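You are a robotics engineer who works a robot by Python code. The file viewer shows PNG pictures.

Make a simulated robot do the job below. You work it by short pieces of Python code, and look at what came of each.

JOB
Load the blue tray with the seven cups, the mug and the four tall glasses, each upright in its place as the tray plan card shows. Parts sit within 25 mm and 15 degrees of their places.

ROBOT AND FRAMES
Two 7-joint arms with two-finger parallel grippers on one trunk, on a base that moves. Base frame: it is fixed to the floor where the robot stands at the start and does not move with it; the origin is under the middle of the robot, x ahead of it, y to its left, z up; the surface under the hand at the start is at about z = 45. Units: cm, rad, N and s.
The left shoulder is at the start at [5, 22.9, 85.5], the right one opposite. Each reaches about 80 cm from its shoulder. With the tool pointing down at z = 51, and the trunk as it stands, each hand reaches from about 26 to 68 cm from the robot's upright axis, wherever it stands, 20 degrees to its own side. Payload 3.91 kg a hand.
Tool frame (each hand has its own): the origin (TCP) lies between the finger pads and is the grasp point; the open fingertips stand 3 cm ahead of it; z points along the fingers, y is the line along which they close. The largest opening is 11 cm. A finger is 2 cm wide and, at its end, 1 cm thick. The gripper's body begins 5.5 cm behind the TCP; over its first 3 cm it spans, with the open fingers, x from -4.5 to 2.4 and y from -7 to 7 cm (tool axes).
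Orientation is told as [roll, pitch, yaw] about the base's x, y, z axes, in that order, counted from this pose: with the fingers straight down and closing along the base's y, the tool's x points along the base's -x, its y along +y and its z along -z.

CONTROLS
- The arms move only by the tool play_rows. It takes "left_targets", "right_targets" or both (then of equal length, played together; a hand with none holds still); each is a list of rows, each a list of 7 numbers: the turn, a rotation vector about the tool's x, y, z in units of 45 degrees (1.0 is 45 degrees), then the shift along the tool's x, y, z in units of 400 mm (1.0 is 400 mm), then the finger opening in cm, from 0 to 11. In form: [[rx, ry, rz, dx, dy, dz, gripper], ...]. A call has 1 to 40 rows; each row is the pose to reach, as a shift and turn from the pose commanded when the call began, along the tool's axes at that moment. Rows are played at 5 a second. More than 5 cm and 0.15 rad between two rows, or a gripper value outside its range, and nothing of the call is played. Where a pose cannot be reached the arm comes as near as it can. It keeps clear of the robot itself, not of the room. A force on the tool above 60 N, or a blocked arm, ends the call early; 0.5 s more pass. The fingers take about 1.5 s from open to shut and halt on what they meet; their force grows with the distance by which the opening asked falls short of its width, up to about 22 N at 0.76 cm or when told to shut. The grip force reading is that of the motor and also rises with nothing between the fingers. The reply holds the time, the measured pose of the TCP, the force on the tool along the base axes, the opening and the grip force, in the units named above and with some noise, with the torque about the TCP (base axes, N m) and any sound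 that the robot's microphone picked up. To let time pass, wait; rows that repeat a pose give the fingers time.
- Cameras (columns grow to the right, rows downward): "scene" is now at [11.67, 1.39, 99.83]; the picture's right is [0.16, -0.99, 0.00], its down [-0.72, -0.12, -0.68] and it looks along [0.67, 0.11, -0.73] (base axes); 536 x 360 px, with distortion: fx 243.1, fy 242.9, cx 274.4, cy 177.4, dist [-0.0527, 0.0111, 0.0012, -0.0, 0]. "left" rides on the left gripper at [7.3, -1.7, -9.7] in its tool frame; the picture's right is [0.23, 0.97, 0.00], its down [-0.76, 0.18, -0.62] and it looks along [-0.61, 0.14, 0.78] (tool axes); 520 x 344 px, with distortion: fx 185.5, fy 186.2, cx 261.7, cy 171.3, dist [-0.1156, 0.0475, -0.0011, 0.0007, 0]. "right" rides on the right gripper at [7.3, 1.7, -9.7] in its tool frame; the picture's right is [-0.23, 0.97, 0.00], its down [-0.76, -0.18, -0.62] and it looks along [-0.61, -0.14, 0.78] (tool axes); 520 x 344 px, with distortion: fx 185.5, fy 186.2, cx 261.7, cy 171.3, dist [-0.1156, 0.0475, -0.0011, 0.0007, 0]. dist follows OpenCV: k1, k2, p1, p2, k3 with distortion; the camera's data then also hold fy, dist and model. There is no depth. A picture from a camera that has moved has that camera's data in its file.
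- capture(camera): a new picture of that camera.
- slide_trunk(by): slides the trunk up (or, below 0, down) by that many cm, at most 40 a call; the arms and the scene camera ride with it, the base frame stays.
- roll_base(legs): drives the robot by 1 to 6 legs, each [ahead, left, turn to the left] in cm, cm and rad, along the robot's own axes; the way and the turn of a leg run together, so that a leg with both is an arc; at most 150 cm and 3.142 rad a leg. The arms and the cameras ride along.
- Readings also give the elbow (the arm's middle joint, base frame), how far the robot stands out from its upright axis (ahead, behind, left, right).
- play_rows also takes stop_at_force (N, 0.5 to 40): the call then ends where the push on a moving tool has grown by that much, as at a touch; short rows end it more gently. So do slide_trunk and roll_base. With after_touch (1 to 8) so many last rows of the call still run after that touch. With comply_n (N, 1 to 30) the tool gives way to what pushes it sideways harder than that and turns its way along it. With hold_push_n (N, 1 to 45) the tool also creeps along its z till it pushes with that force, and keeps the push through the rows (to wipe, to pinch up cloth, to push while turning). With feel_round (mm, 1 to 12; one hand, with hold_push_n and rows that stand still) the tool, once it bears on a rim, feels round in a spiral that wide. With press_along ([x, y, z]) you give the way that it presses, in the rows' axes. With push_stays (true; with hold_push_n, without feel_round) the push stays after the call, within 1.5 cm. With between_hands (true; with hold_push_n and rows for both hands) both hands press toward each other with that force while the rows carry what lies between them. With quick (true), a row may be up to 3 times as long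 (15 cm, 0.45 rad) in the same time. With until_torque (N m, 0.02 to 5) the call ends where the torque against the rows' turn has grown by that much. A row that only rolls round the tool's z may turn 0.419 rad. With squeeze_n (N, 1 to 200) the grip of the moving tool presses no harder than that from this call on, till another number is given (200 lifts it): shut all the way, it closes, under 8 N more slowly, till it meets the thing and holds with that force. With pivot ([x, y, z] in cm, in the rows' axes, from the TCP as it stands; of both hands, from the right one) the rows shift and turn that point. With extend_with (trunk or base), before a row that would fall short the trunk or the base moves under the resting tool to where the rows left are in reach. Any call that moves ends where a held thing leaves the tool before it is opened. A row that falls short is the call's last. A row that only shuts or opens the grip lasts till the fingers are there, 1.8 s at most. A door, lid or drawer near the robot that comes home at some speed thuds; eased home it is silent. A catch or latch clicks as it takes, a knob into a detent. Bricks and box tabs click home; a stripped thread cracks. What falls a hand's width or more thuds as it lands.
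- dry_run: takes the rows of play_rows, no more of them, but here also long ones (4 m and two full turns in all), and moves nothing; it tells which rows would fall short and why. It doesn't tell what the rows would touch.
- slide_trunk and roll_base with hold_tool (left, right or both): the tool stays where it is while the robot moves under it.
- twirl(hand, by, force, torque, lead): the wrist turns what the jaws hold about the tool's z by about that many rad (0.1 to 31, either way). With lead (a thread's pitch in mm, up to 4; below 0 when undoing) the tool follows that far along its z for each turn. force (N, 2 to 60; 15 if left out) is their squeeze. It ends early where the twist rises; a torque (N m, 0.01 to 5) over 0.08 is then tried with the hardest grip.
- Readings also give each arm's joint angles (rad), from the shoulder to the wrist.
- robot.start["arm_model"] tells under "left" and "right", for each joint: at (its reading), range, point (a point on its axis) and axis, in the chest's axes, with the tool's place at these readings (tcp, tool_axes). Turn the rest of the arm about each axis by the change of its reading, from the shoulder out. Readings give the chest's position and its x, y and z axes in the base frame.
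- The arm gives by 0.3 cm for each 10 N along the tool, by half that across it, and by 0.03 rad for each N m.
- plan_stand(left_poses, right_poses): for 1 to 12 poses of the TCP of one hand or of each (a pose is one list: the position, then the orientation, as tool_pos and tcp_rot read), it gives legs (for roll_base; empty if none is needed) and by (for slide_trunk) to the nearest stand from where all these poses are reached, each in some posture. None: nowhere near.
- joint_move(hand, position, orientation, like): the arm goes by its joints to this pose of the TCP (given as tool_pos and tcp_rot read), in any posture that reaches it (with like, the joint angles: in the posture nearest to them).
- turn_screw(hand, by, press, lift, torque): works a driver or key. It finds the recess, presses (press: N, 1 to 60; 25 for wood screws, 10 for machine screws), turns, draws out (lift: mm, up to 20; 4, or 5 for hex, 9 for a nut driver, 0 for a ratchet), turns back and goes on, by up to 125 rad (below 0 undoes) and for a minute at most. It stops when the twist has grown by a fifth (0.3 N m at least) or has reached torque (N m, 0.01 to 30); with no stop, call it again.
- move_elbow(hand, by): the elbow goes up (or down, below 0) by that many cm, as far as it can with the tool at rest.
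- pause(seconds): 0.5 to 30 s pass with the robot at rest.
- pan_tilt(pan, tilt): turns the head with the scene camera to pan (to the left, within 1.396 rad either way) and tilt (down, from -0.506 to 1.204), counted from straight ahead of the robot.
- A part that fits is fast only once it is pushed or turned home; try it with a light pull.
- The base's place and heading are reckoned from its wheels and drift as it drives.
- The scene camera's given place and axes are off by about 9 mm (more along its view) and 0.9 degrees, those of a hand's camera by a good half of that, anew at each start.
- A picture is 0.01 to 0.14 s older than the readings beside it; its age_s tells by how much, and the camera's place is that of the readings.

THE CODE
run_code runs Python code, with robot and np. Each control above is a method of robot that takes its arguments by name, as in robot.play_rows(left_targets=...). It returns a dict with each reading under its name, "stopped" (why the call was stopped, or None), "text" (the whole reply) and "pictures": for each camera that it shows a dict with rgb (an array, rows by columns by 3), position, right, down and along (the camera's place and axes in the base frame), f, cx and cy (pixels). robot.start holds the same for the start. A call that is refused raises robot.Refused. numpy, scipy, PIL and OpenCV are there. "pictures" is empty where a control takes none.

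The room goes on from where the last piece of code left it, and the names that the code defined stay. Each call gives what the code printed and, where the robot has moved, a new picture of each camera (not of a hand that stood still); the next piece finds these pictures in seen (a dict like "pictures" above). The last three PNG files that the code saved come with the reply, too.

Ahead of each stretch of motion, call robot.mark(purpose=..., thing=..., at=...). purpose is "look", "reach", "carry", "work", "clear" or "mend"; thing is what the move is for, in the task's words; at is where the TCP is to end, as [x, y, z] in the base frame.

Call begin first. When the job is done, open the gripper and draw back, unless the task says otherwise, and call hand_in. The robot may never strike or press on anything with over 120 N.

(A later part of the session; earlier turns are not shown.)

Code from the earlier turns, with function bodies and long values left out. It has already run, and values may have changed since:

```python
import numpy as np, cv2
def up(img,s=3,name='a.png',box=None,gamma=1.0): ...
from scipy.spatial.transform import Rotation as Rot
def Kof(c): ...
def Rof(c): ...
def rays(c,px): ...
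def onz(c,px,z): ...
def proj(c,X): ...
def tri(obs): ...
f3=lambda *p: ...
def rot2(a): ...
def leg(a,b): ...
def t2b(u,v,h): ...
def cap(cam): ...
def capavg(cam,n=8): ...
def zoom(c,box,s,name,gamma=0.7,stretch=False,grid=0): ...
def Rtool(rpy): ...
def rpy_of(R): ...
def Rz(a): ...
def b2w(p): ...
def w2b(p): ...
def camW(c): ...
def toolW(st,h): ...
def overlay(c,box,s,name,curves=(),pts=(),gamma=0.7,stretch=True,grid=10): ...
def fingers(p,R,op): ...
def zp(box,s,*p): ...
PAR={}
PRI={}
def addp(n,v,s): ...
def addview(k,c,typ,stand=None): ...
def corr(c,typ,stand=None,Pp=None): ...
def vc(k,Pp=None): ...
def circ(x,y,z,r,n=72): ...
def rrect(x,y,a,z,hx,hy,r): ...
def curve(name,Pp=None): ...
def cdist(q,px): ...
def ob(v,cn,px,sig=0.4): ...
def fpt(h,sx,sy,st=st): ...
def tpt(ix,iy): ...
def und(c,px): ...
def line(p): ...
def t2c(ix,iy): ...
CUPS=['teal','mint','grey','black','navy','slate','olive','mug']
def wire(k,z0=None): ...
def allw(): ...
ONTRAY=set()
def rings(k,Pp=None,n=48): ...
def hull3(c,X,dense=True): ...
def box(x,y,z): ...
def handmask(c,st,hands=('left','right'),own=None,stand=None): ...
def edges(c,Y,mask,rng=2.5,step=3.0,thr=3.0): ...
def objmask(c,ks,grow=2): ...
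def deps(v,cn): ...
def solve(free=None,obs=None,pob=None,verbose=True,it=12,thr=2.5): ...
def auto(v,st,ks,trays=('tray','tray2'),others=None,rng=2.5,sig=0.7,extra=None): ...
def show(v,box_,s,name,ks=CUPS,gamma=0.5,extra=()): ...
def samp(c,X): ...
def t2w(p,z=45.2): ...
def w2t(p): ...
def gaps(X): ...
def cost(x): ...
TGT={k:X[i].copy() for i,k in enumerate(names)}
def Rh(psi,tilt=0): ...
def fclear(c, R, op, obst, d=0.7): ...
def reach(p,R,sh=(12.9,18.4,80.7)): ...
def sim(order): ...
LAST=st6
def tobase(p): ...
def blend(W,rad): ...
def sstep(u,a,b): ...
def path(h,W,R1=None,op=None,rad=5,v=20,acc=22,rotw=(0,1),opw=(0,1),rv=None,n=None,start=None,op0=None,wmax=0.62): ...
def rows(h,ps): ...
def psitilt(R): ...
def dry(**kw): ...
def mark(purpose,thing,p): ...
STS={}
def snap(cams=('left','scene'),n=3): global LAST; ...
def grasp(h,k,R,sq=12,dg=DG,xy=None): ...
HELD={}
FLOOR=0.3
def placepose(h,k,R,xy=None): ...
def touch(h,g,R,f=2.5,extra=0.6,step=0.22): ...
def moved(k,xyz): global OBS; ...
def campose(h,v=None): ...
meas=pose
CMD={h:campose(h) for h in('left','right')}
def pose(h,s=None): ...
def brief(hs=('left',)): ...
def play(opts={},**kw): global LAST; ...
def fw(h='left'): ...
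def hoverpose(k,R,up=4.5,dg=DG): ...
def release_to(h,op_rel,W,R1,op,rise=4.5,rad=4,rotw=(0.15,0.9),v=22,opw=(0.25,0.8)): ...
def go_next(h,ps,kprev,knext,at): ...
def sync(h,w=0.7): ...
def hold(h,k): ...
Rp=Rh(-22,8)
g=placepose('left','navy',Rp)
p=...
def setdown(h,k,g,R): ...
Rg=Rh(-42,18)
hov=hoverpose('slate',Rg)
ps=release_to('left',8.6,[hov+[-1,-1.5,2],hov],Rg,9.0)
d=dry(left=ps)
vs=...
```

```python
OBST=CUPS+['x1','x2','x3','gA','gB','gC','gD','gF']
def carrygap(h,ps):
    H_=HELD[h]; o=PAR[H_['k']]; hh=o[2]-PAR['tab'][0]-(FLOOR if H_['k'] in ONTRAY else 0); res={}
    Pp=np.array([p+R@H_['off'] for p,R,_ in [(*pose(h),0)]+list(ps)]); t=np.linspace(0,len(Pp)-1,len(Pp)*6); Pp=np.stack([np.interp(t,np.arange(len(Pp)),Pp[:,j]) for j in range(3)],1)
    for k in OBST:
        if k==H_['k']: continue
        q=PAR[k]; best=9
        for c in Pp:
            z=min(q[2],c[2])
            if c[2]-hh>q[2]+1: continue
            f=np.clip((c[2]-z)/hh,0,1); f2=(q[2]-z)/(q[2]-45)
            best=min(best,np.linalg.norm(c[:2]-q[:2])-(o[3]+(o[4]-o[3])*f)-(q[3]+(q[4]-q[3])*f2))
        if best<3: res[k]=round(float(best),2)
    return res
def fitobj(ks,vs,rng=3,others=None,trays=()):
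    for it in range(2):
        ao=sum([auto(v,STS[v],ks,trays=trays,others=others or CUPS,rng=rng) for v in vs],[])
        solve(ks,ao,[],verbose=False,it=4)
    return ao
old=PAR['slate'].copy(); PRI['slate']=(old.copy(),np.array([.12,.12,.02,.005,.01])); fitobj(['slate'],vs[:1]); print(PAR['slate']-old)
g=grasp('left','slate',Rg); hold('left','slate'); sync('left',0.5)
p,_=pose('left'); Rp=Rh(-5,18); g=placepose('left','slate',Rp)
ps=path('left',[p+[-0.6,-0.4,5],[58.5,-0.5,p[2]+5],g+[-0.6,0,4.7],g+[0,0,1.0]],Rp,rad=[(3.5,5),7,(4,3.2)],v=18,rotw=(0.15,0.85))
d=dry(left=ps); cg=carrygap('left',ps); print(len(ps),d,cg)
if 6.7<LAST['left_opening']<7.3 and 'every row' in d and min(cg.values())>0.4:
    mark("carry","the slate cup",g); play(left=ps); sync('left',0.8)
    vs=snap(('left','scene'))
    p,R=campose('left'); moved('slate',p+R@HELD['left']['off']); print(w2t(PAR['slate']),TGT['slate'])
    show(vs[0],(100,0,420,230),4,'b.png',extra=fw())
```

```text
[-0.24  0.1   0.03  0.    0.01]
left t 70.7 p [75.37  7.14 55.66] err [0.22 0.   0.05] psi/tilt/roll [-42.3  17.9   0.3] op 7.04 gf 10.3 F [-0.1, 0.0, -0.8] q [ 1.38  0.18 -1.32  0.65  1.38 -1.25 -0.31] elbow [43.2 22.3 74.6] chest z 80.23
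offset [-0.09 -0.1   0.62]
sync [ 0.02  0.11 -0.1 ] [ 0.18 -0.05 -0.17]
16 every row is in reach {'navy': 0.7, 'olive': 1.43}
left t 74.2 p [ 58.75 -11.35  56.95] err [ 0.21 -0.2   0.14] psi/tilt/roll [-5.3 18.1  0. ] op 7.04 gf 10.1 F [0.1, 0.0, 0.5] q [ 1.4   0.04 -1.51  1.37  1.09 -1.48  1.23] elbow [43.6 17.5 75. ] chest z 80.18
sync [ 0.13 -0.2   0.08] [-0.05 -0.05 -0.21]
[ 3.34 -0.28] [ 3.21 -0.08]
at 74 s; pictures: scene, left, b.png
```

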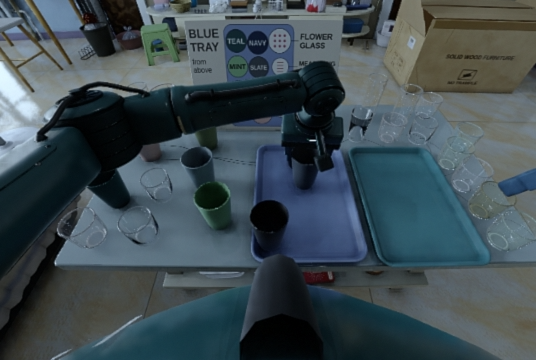

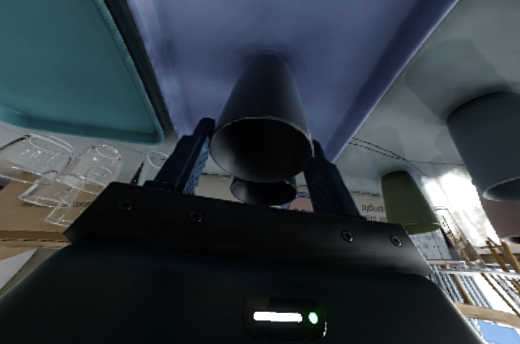

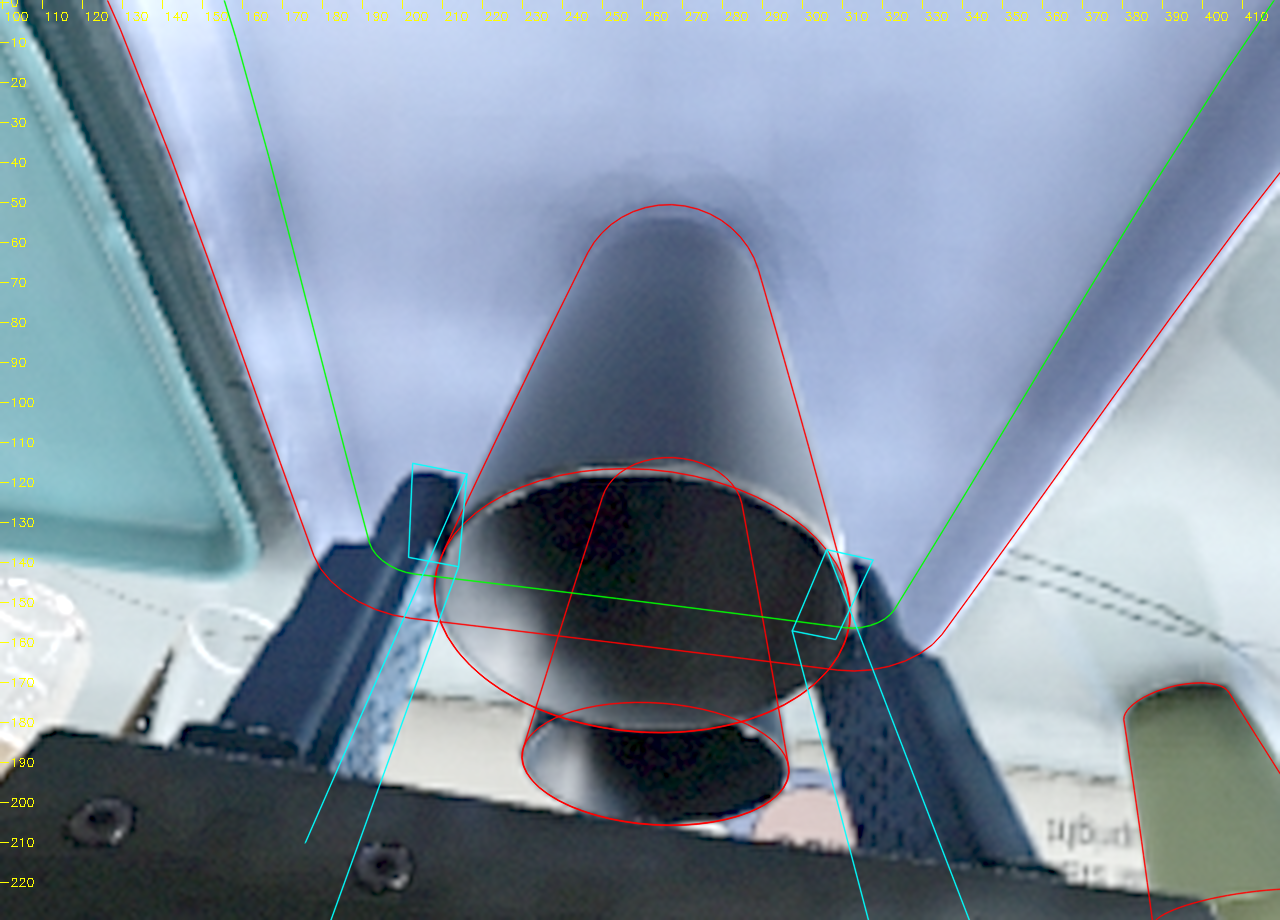

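```python
setdown('left','slate',g,Rp)
Rg=Rh(-8,8); hov=hoverpose('olive',Rg)
ps=release_to('left',8.6,[hov+[-1.2,-1.5,2],hov],Rg,9.2)
d=dry(left=ps); print(len(ps),d)
if 'every row' in d and abs(meas('left')[0][2]-g[2])<0.45:
    go_next('left',ps,"the slate cup","the olive cup",hov-[0,0,4.5]); sync('left')
    vs=snap(('left','scene','right'))
    show(vs[0],(100,0,520,230),3.5,'a.png',extra=fw()); show(vs[1],(140,80,380,280),5,'b.png')
```

```text
left t 75.9 p [ 58.71 -11.13  55.99] err [ 0.17  0.03 -0.07] psi/tilt/roll [-4.8 18.2  0.1] op 7.04 gf 10.6 F [0.2, 1.0, 0.8] q [ 1.38  0.04 -1.52  1.37  1.07 -1.47  1.24] elbow [43.4 17.6 74.1] chest z 80.16
STOPPED stopped in row 6 (left hand): the force on the tool changed by as much as was asked; the commanded pose now li
slate on tray [ 3.17 -0.03] aim [ 3.21 -0.08] rim z 55.496313831326205
17 every row is in reach
left t 76.4 p [ 58.71 -11.12  55.98] err [ 0.17  0.03 -0.08] psi/tilt/roll [-4.8 18.2  0.1] op 8.53 gf 0.0 F [0.2, -0.7, -0.7] q [ 1.38  0.04 -1.52  1.37  1.07 -1.47  1.24] elbow [43.4 17.6 74.1] chest z 80.17
left t 80.0 p [74.12 15.54 59.9 ] err [ 0.04  0.11 -0.23] psi/tilt/roll [-8.   8.1  0.1] op 9.18 gf 0.1 F [-0.1, 0.4, 0.3] q [ 1.48  0.28 -1.36  0.68  1.34 -1.48  0.24] elbow [43.2 25.  77.9] chest z 80.18
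sync [ 0.03 -0.06 -0.24] [ 0.1  -0.08  0.07]
at 80 s; pictures: scene, left, a.png, b.png
```

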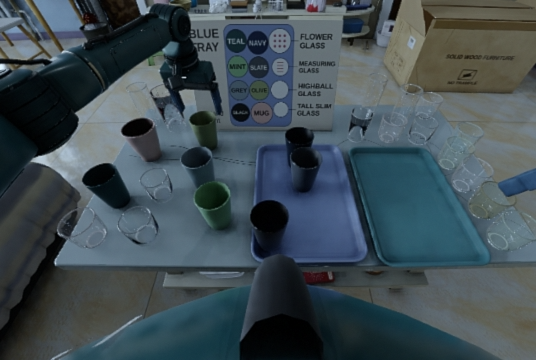

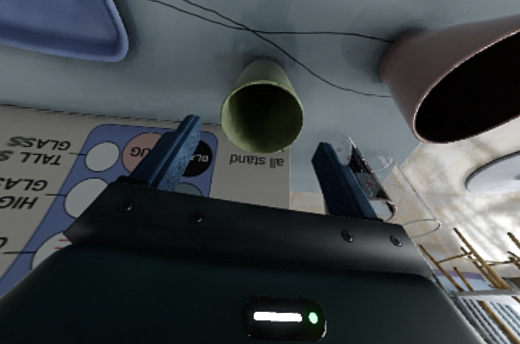

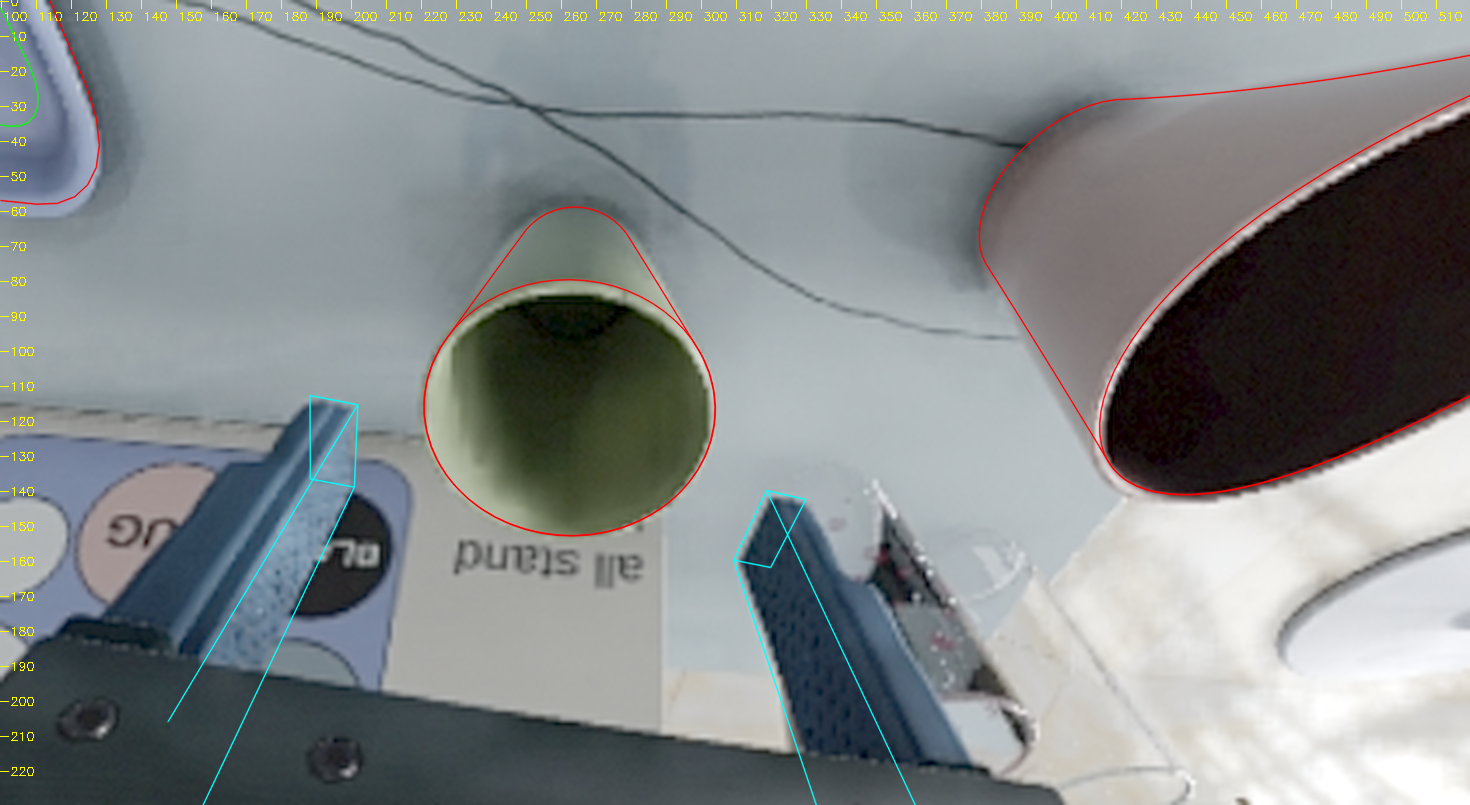

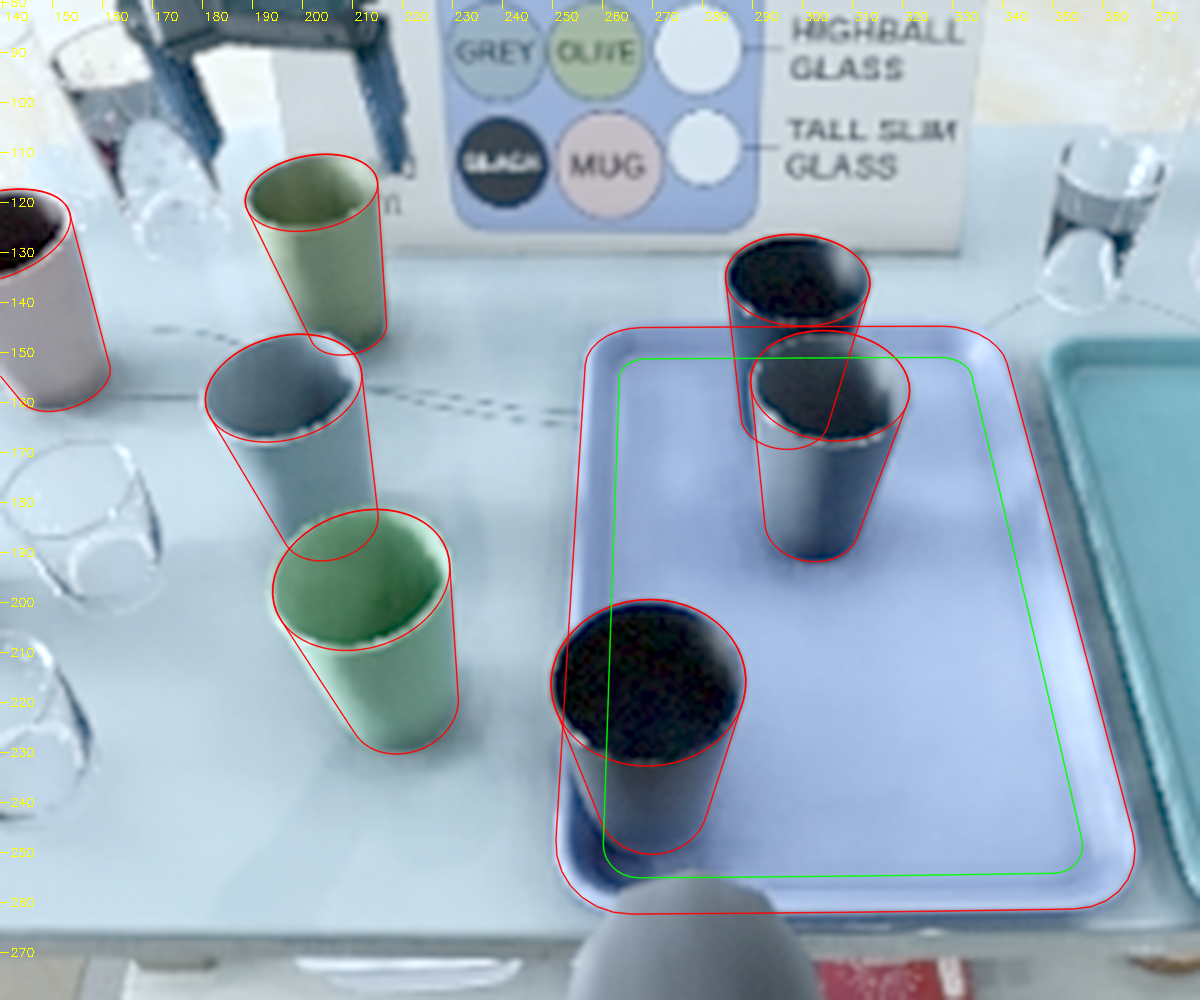

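```python
PAR['slate'][2]=55.25
g=grasp('left','olive',Rg); hold('left','olive'); sync('left',0.5)
p,_=pose('left'); Rp=Rh(-5,8); g=placepose('left','olive',Rp)
ps=path('left',[p+[-0.5,-0.5,6],[60,-1,p[2]+13],g+[-0.3,0,12.7],g+[0,0,1.0]],Rp,rad=[(4,6),6,(4,5)],v=20,rotw=(0.15,0.7))
d=dry(left=ps); cg=carrygap('left',ps); print(len(ps),d,cg)
if 6.7<LAST['left_opening']<7.3 and 'every row' in d and min(cg.values())>0.4:
    mark("carry","the olive cup",g); play(left=ps); sync('left',0.8)
    vs=snap(('left','scene'))
    p,R=campose('left'); moved('olive',p+R@HELD['left']['off']); print(w2t(PAR['olive']),TGT['olive'])
    show(vs[0],(100,0,420,230),4,'b.png',extra=fw())
```

```text
left t 83.1 p [74.17 15.55 55.62] err [ 0.09  0.13 -0.01] psi/tilt/roll [-7.9  8.1  0.1] op 6.96 gf 11.3 F [0.2, -0.1, -0.2] q [ 1.41  0.26 -1.36  0.64  1.31 -1.41  0.22] elbow [42.9 24.6 75.5] chest z 80.18
offset [0.   0.01 0.76]
sync [-0.01 -0.01  0.06] [ 0.01 -0.06  0.19]
20 every row is in reach {'slate': 0.75}
left t 87.4 p [ 51.04 -11.17  57.07] err [0.05 0.1  0.08] psi/tilt/roll [-5.1  8.1 -0.1] op 6.96 gf 10.6 F [-0.2, 0.1, -0.5] q [ 1.37  0.07 -1.49  1.56  1.24 -1.6   1.37] elbow [43.8 18.6 74.5] chest z 80.4
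sync [0.01 0.2  0.08] [-0.08  0.16 -0.07]
[-4.51  0.1 ] [-4.52 -0.1 ]
at 87 s; pictures: scene, left, b.png
```

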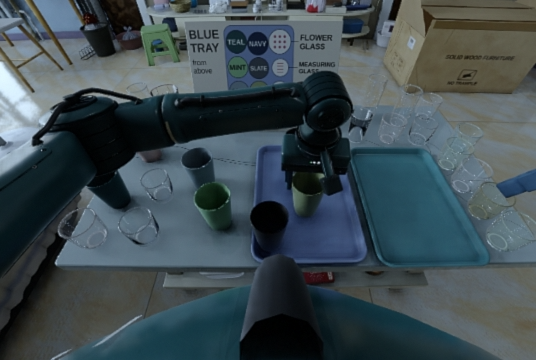

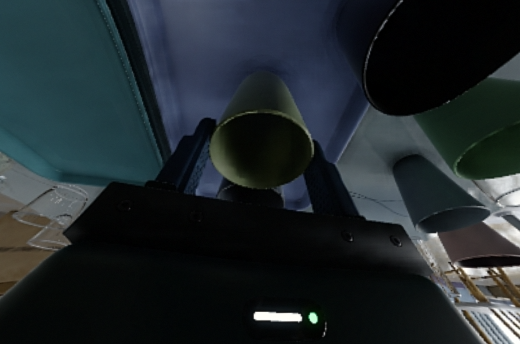

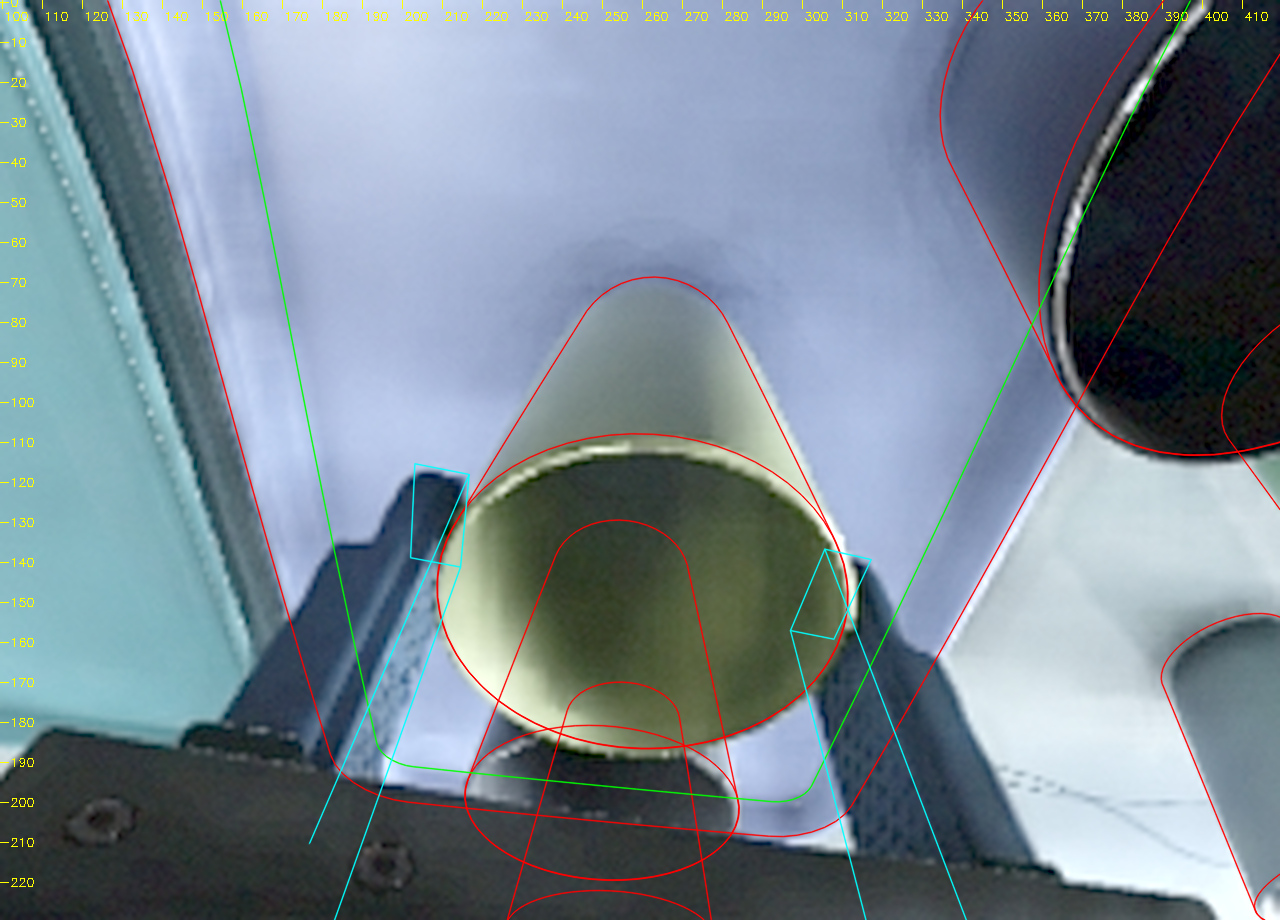

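```python
setdown('left','olive',g,Rp); PAR['olive'][2]=55.25
def obst(skip=()): return {k:PAR[k][:4] for k in OBST if k not in skip}
print([(a,fclear(t2w(TGT['mint'],55.25)[0],Rh(a),8.2,obst(['mint']))) for a in(-90,-80,-70,-60,-50)])
Rg=Rh(-55,0); hov=hoverpose('mint',Rg)
ps=release_to('left',8.6,[hov+[0.3,-1.5,2],hov],Rg,9.2)
d=dry(left=ps); print(len(ps),d)
if 'every row' in d and abs(meas('left')[0][2]-g[2])<0.45:
    go_next('left',ps,"the olive cup","the mint cup",hov-[0,0,4.5]); sync('left')
    vs=snap(('left','scene','right'))
    show(vs[0],(0,0,520,230),3,'a.png',extra=fw()); show(vs[1],(140,80,380,280),5,'b.png'); show(vs[2],(260,30,500,200),5,'c.png')
```

```text
left t 89.2 p [ 50.94 -11.21  55.9 ] err [-0.05  0.07 -0.02] psi/tilt/roll [-5.1  8.  -0.1] op 6.96 gf 11.1 F [0.5, 1.0, 0.5] q [ 1.38  0.07 -1.52  1.55  1.24 -1.57  1.37] elbow [43.5 18.4 74. ] chest z 80.1
STOPPED stopped in row 6 (left hand): the force on the tool changed by as much as was asked; the commanded pose now li
olive on tray [-4.57 -0.23] aim [-4.52 -0.1 ] rim z 55.16643035743922
[(-90, (2.5, 'navy')), (-80, (3.09, 'slate')), (-70, (2.36, 'slate')), (-60, (1.54, 'slate')), (-50, (0.69, 'slate'))]
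17 every row is in reach
left t 89.8 p [ 50.94 -11.21  55.89] err [-0.05  0.07 -0.03] psi/tilt/roll [-5.1  8.  -0.1] op 8.62 gf 0.0 F [0.0, 0.1, -0.2] q [ 1.38  0.07 -1.52  1.55  1.24 -1.57  1.37] elbow [43.5 18.4 74. ] chest z 80.1
left t 93.5 p [48.38  8.17 60.04] err [-0.03  0.07 -0.01] psi/tilt/roll [-54.9  -0.1   0. ] op 9.14 gf 0.0 F [0.5, 0.0, -0.2] q [ 1.4   0.67 -1.41  1.96  1.46 -1.67  0.31] elbow [37.9 36.1 76.2] chest z 80.35
sync [-0.2   0.12 -0.09] [0.16 0.22 0.16]
at 93 s; pictures: scene, left, a.png, b.png, c.png
```

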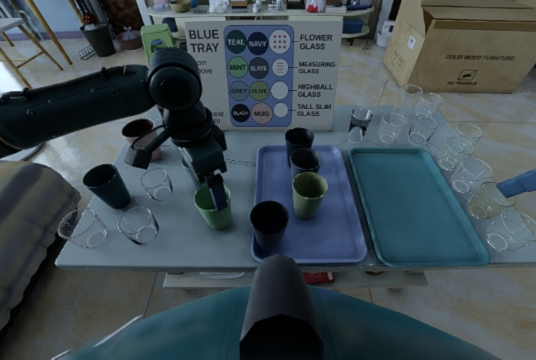

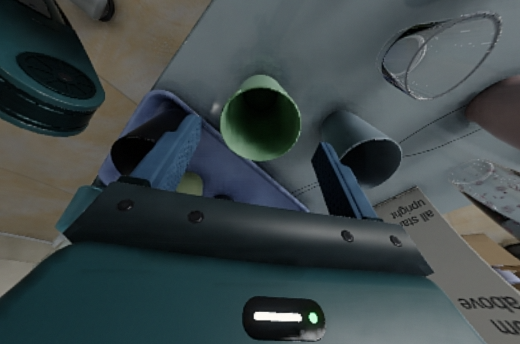

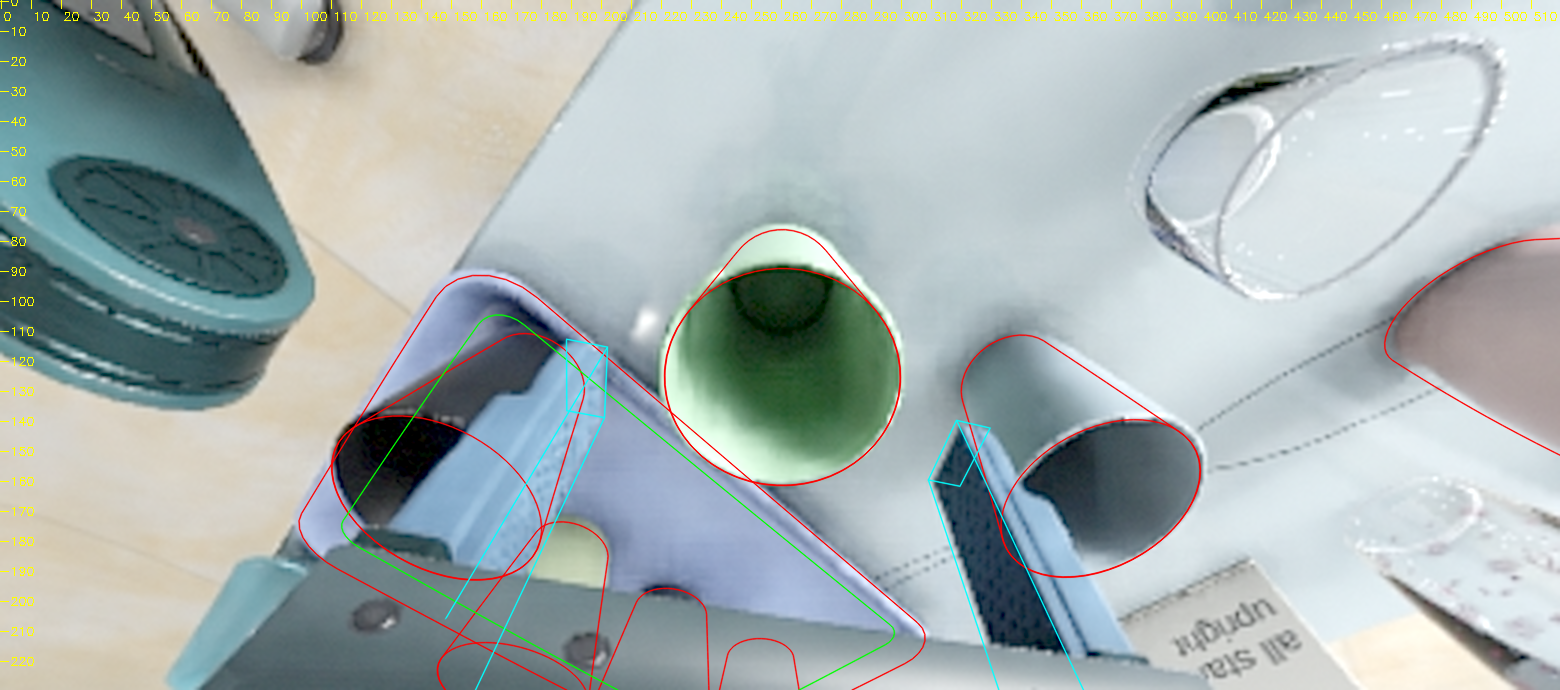

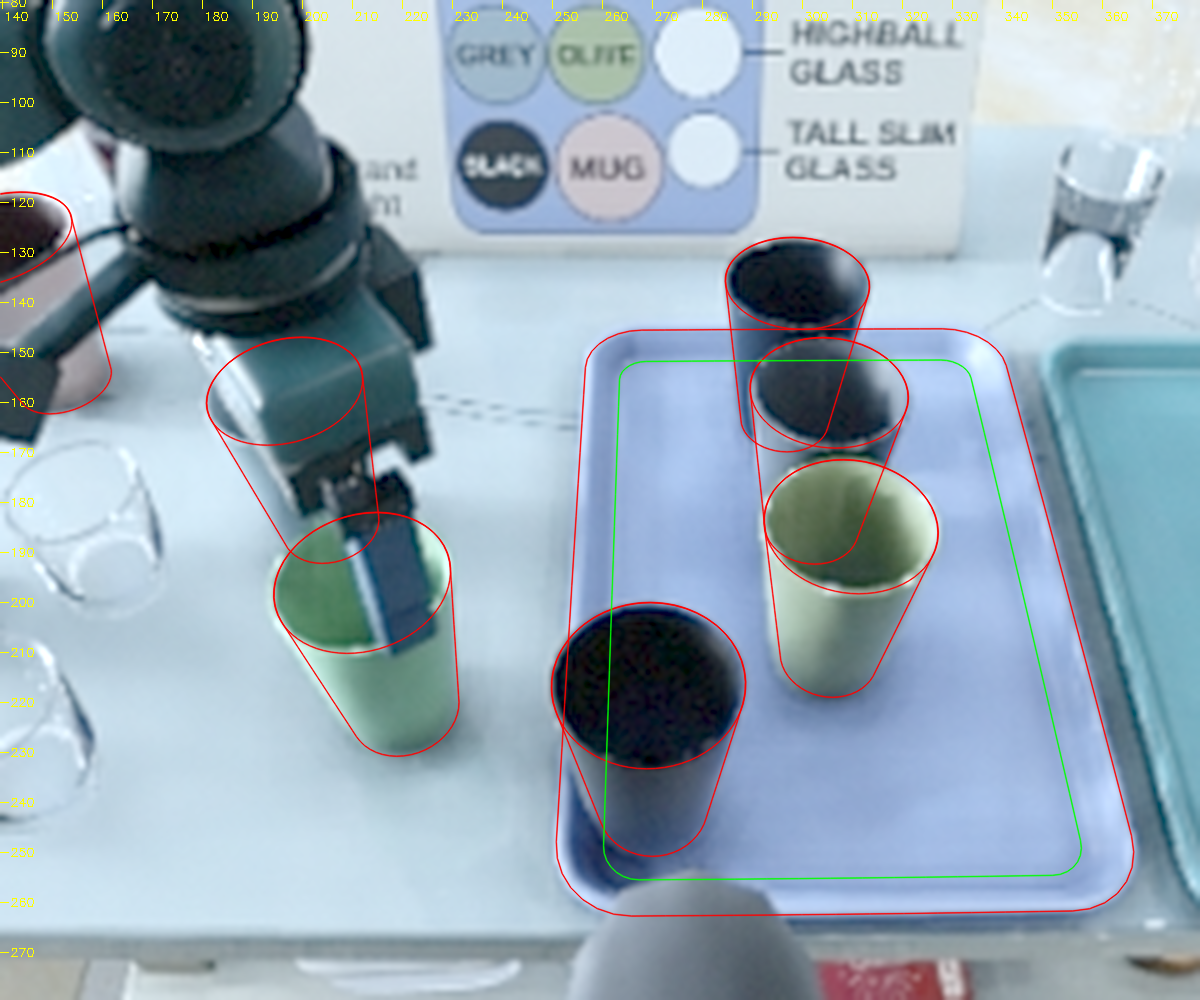

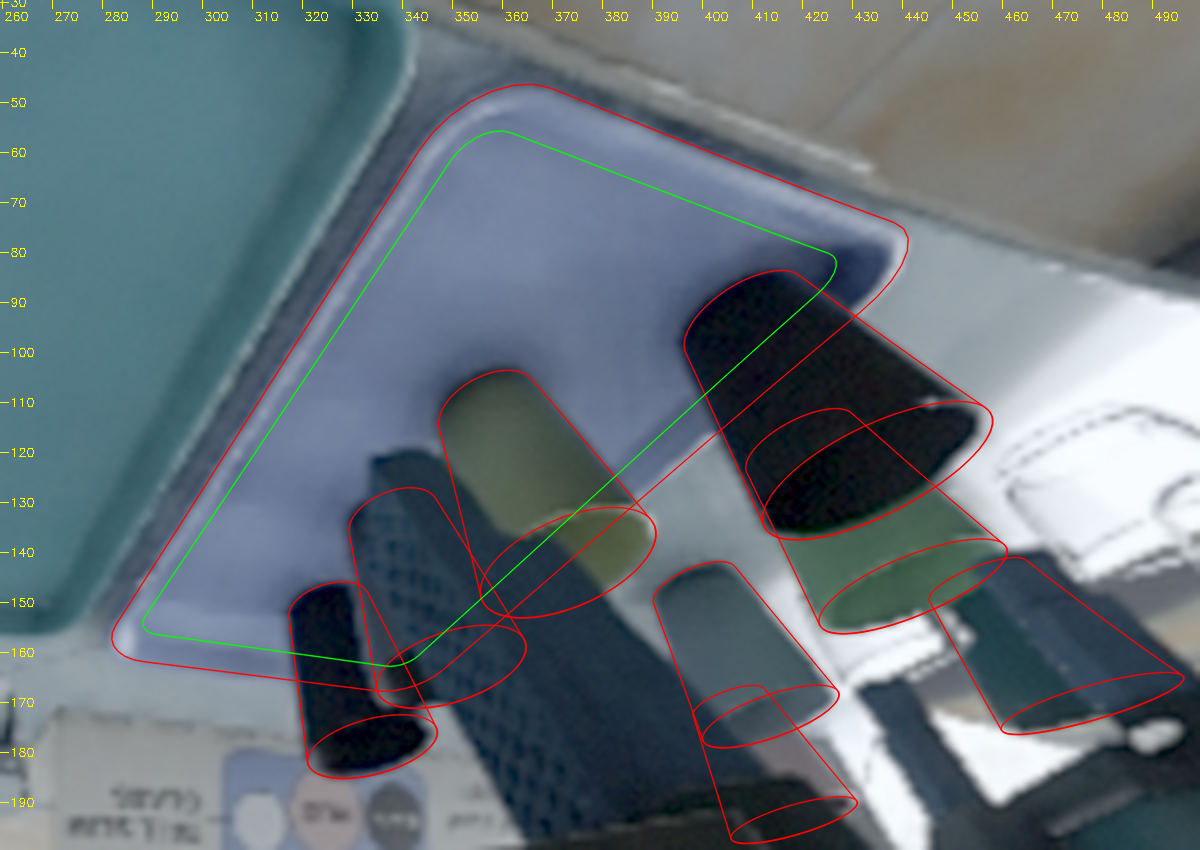

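```python
vk=vs[0]; PAR['mint'][3]=3.53
def sync(h,w=0.6):
    p1,R1=campose(h); p2,R2=meas(h); pm=(p1+p2)/2; p,R=CMD[h]; dv=(Rot.from_matrix(R1@R.T).as_rotvec()+Rot.from_matrix(R2@R.T).as_rotvec())/2; print('sync',pm-p,np.round(np.degrees(dv),2))
    CMD[h]=(p+w*(pm-p),Rot.from_rotvec(w*0.7*dv).as_matrix()@R)
def best(h): 
    p1,R1=campose(h); p2,R2=meas(h); return (p1+p2+CMD[h][0])/3,CMD[h][1]
def hold(h,k):
    p,R=best(h); o=PAR[k]; off=R.T@(o[:3]-p); print('offset',off); off[1]=0; HELD[h]=dict(k=k,off=off,z=p[2])
def setdown(h,k,g,R):
    z0=PAR[k][2]; touch(h,g,R,f=2.5,extra=0.35,step=0.25)
    p,Rm=best(h); c=p+Rm@HELD[h]['off']; moved(k,c); print(k,'on tray',w2t(c),'aim',TGT[k],'rim z',c[2])
g=grasp('left','mint',Rg); hold('left','mint'); sync('left',0.4)
p,_=pose('left'); Rp=Rh(-75); g=placepose('left','mint',Rp)
ps=path('left',[p+[0,0,5],g+[0,0.4,4.7],g+[0,0,1.0]],Rp,rad=[(3,5),(4,3)],v=18,rotw=(0.15,0.8))
d=dry(left=ps); cg=carrygap('left',ps); print(len(ps),d,cg)
if 6.7<LAST['left_opening']<7.3 and 'every row' in d and min(cg.values())>0.4:
    mark("carry","the mint cup",g); play(left=ps); sync('left',0.8)
    vs=snap(('left','scene'))
    p,R=campose('left'); moved('mint',p+R@HELD['left']['off']); print(w2t(PAR['mint']),TGT['mint'])
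    show(vs[0],(100,0,420,230),4,'b.png',extra=fw())
print('knee hub',tri([(vc('l9'),np.array([105,18])),(vc(vk),np.array([65.5,76.5]))]))
for z in(25,35,45,55): print(z,onz(vc(vk),[[104,95],[95,123],[70,136]],z)[:,:2].ravel(),onz(vc('l9'),[[141,45],[135,60],[100,82],[70,91]],z)[:,:2].ravel())
```

```text
left t 96.4 p [48.67  8.04 55.68] err [ 0.26 -0.06  0.13] psi/tilt/roll [-55.    0.2   0.2] op 7.06 gf 9.9 F [0.5, 0.1, 0.8] q [ 1.31  0.67 -1.46  1.95  1.36 -1.6   0.3 ] elbow [37.5 36.  74.1] chest z 80.35
offset [ 0.08 -0.07  0.79]
sync [ 0.15 -0.04  0.14] [ 0.01 -0.36  0.09]
12 every row is in reach {'navy': 2.25, 'slate': 1.09}
left t 99.2 p [60.43 -3.32 57.  ] err [ 0.08 -0.02  0.06] psi/tilt/roll [-74.9   0.3   0. ] op 7.06 gf 10.4 F [-0.6, 0.4, -1.3] q [ 1.41  0.16 -1.46  1.2   1.4  -1.59 -0.28] elbow [43.5 21.5 75.7] chest z 80.41
sync [0.   0.03 0.03] [-0.28 -0.02  0.17]
[4.74 7.94] [4.82 7.85]
knee hub (array([ 26.45, -15.05,  37.73]), [array([-3.2, -6.2]), array([3.3, 3.5])])
25 [ 26.5  -23.72  27.5  -33.36  24.03 -43.03] [ 27.85 -20.28  28.86 -23.42  27.58 -33.45  25.4  -40.9 ]
35 [ 30.14 -15.53  30.92 -23.02  28.22 -30.53] [ 30.08 -15.22  30.84 -17.59  29.87 -25.17  28.23 -30.8 ]
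45 [ 33.78  -7.34  34.34 -12.68  32.41 -18.04] [ 32.31 -10.15  32.82 -11.76  32.17 -16.89  31.06 -20.7 ]
55 [37.42  0.85 37.76 -2.35 36.6  -5.55] [ 34.54  -5.09  34.81  -5.93  34.46  -8.61  33.88 -10.6 ]
at 99 s; pictures: scene, left, b.png
```

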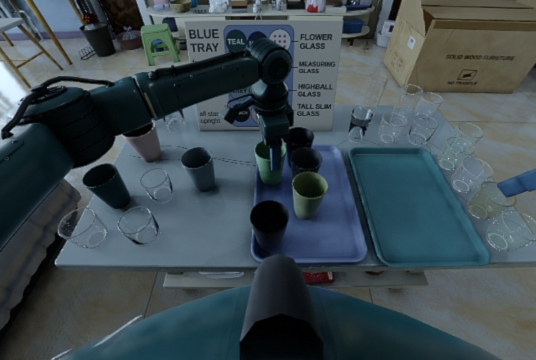

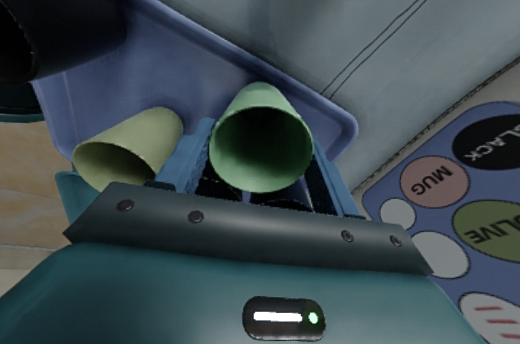

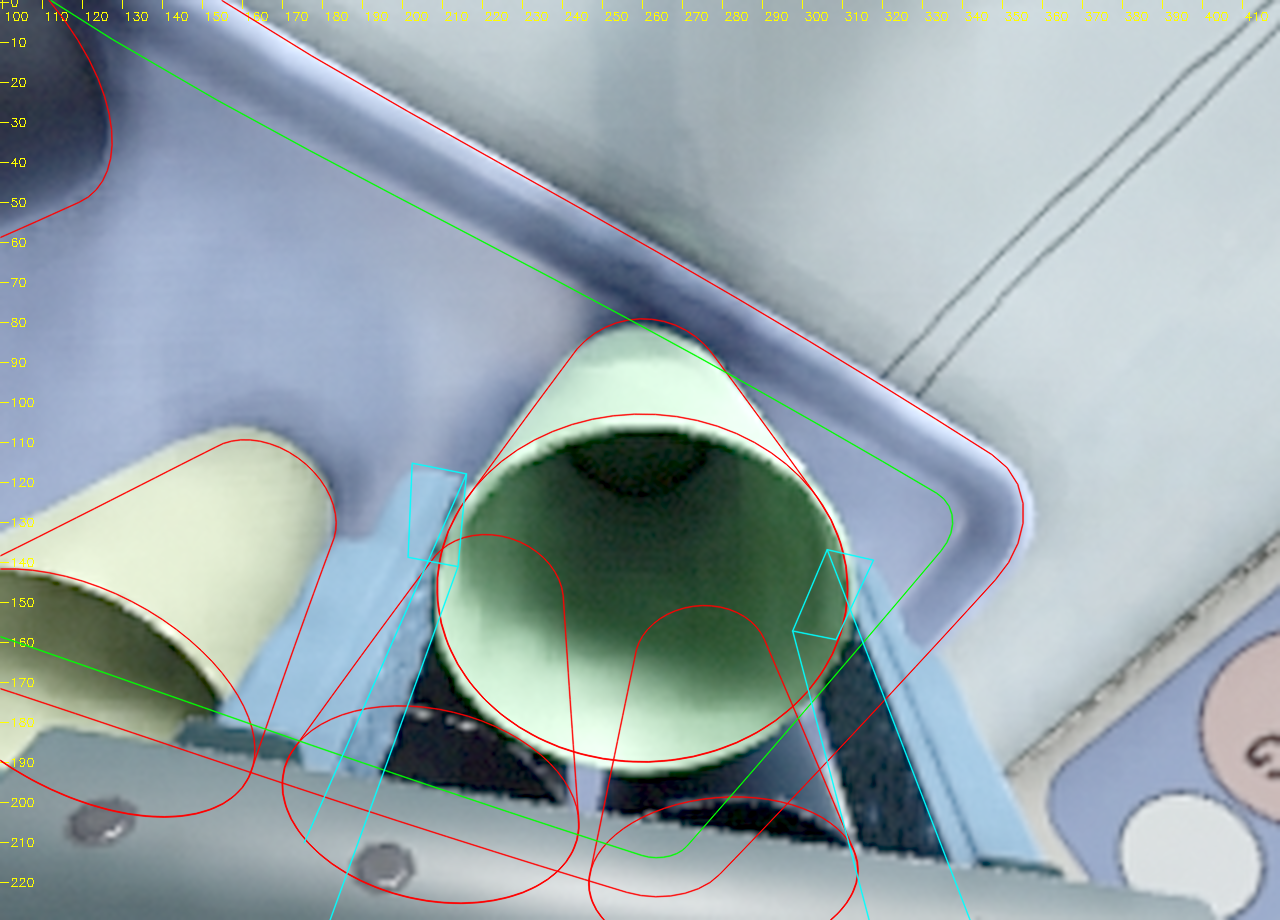

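```python
setdown('left','mint',g,Rp); PAR['mint'][2]=55.25
print([(a,fclear(t2w(TGT['teal'],55.25)[0],Rh(a,5),7.9,obst(['teal']))) for a in(25,30,35,40,45,50)])
Rg=Rh(5,5); hov=hoverpose('teal',Rg)
ps=release_to('left',8.4,[hov+[0.3,-2,2.5],hov],Rg,9.2)
d=dry(left=ps); print(len(ps),d)
if 'every row' in d and abs(meas('left')[0][2]-g[2])<0.45:
    go_next('left',ps,"the mint cup","the teal cup",hov-[0,0,4.5]); sync('left')
    vs=snap(('left','scene','right'))
    show(vs[0],(0,0,520,230),3,'a.png',extra=fw()); show(vs[1],(140,80,380,280),5,'b.png')
```

```text
left t 101.0 p [60.5  -3.41 55.86] err [ 0.15 -0.11 -0.2 ] psi/tilt/roll [-75.3   0.1   0.1] op 7.06 gf 10.6 F [0.6, -0.7, 0.1] q [ 1.4   0.16 -1.47  1.2   1.38 -1.58 -0.29] elbow [43.6 21.1 75. ] chest z 80.41
STOPPED stopped in row 6 (left hand): the force on the tool changed by as much as was asked; the commanded pose now li
mint on tray [4.84 7.8 ] aim [4.82 7.85] rim z 55.19985604929513
[(25, (0.62, 'navy')), (30, (1.05, 'navy')), (35, (1.46, 'navy')), (40, (1.82, 'navy')), (45, (1.6, 'mint')), (50, (1.2, 'mint'))]
23 every row is in reach
left t 101.5 p [60.5  -3.41 55.86] err [ 0.15 -0.11 -0.2 ] psi/tilt/roll [-75.3   0.1   0.1] op 8.45 gf 0.1 F [0.1, -0.8, -0.1] q [ 1.4   0.16 -1.47  1.2   1.38 -1.58 -0.29] elbow [43.6 21.1 75. ] chest z 80.41
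left t 106.2 p [54.16 33.78 59.9 ] err [ 0.4  -0.19 -0.14] psi/tilt/roll [4.9 5.  0. ] op 9.26 gf 0.1 F [-0.8, 0.2, 0.5] q [ 1.27  1.2  -1.25  1.73  1.42 -1.56  0.59] elbow [25.4 46.3 77.3] chest z 80.56
sync [ 0.31 -0.2  -0.11] [ 0.01  0.03 -0.04]
at 106 s; pictures: scene, left, a.png, b.png
```

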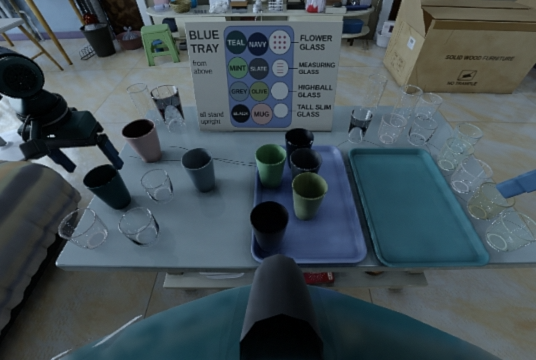

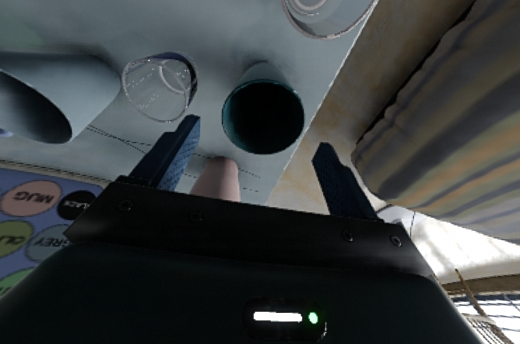

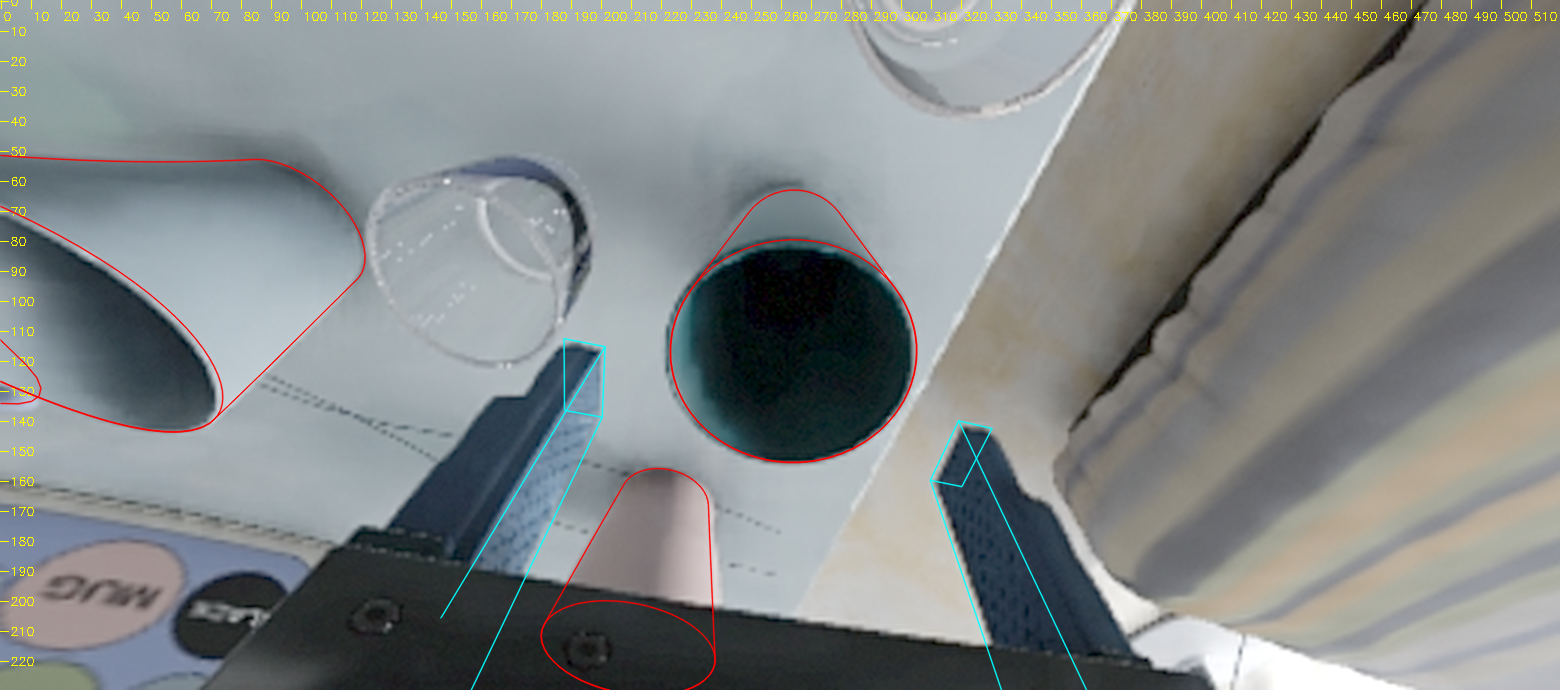

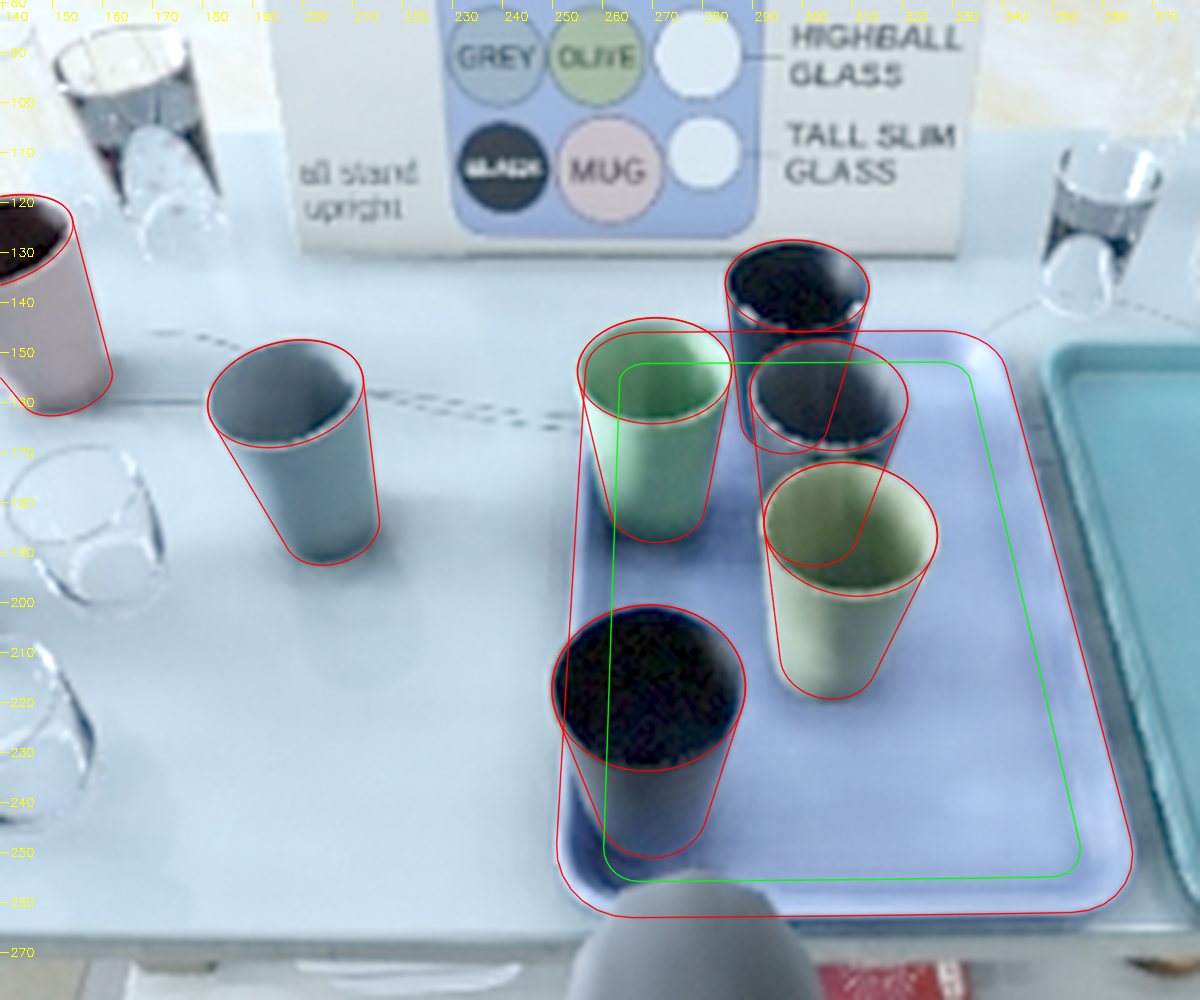

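```python
g=grasp('left','teal',Rg); hold('left','teal'); sync('left',0.4)
p,_=pose('left'); Rp=Rh(40,5); g=placepose('left','teal',Rp,TGT['teal']+[-0.08,-0.03])
ps=path('left',[p+[0,0,12.5],g+[0,1.0,12.2],g+[0,0,1.0]],Rp,rad=[(6,7),(7,7)],v=20,rotw=(0.15,0.8))
d=dry(left=ps); cg=carrygap('left',ps); print(len(ps),d,cg)
if 6.7<LAST['left_opening']<7.3 and 'every row' in d and min(cg.values())>0.4:
    mark("carry","the teal cup",g); play(left=ps); sync('left',0.8)
    vs=snap(('left','scene'))
    p,R=best('left'); moved('teal',p+R@HELD['left']['off']); print(w2t(PAR['teal']),TGT['teal'])
    show(vs[0],(100,0,420,230),4,'b.png',extra=fw())
```

```text
left t 109.4 p [53.81 33.91 55.61] err [ 0.05 -0.06  0.07] psi/tilt/roll [4.9 5.  0.1] op 7.1 gf 10.9 F [0.4, -0.1, -0.3] q [ 1.25  1.2  -1.35  1.72  1.4  -1.44  0.6 ] elbow [24.9 46.4 76.5] chest z 80.24
offset [0.02 0.05 0.74]
sync [ 0.03 -0.07  0.06] [ 0.07  0.06 -0.12]
22 every row is in reach {'mint': 1.33, 'navy': 0.43}
left t 114.2 p [68.44 -3.24 56.97] err [-0.15 -0.07  0.09] psi/tilt/roll [39.9  4.9 -0.1] op 7.06 gf 10.6 F [-0.5, 1.1, -0.4] q [ 1.42 -0.08 -1.39  0.65  1.24 -1.56  1.41] elbow [43.6 13.9 76.3] chest z 80.4
sync [-0.11 -0.04  0.02] [-0.15 -0.03 -0.11]
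[13.02  7.79] [13.2   7.86]
at 114 s; pictures: scene, left, b.png
```

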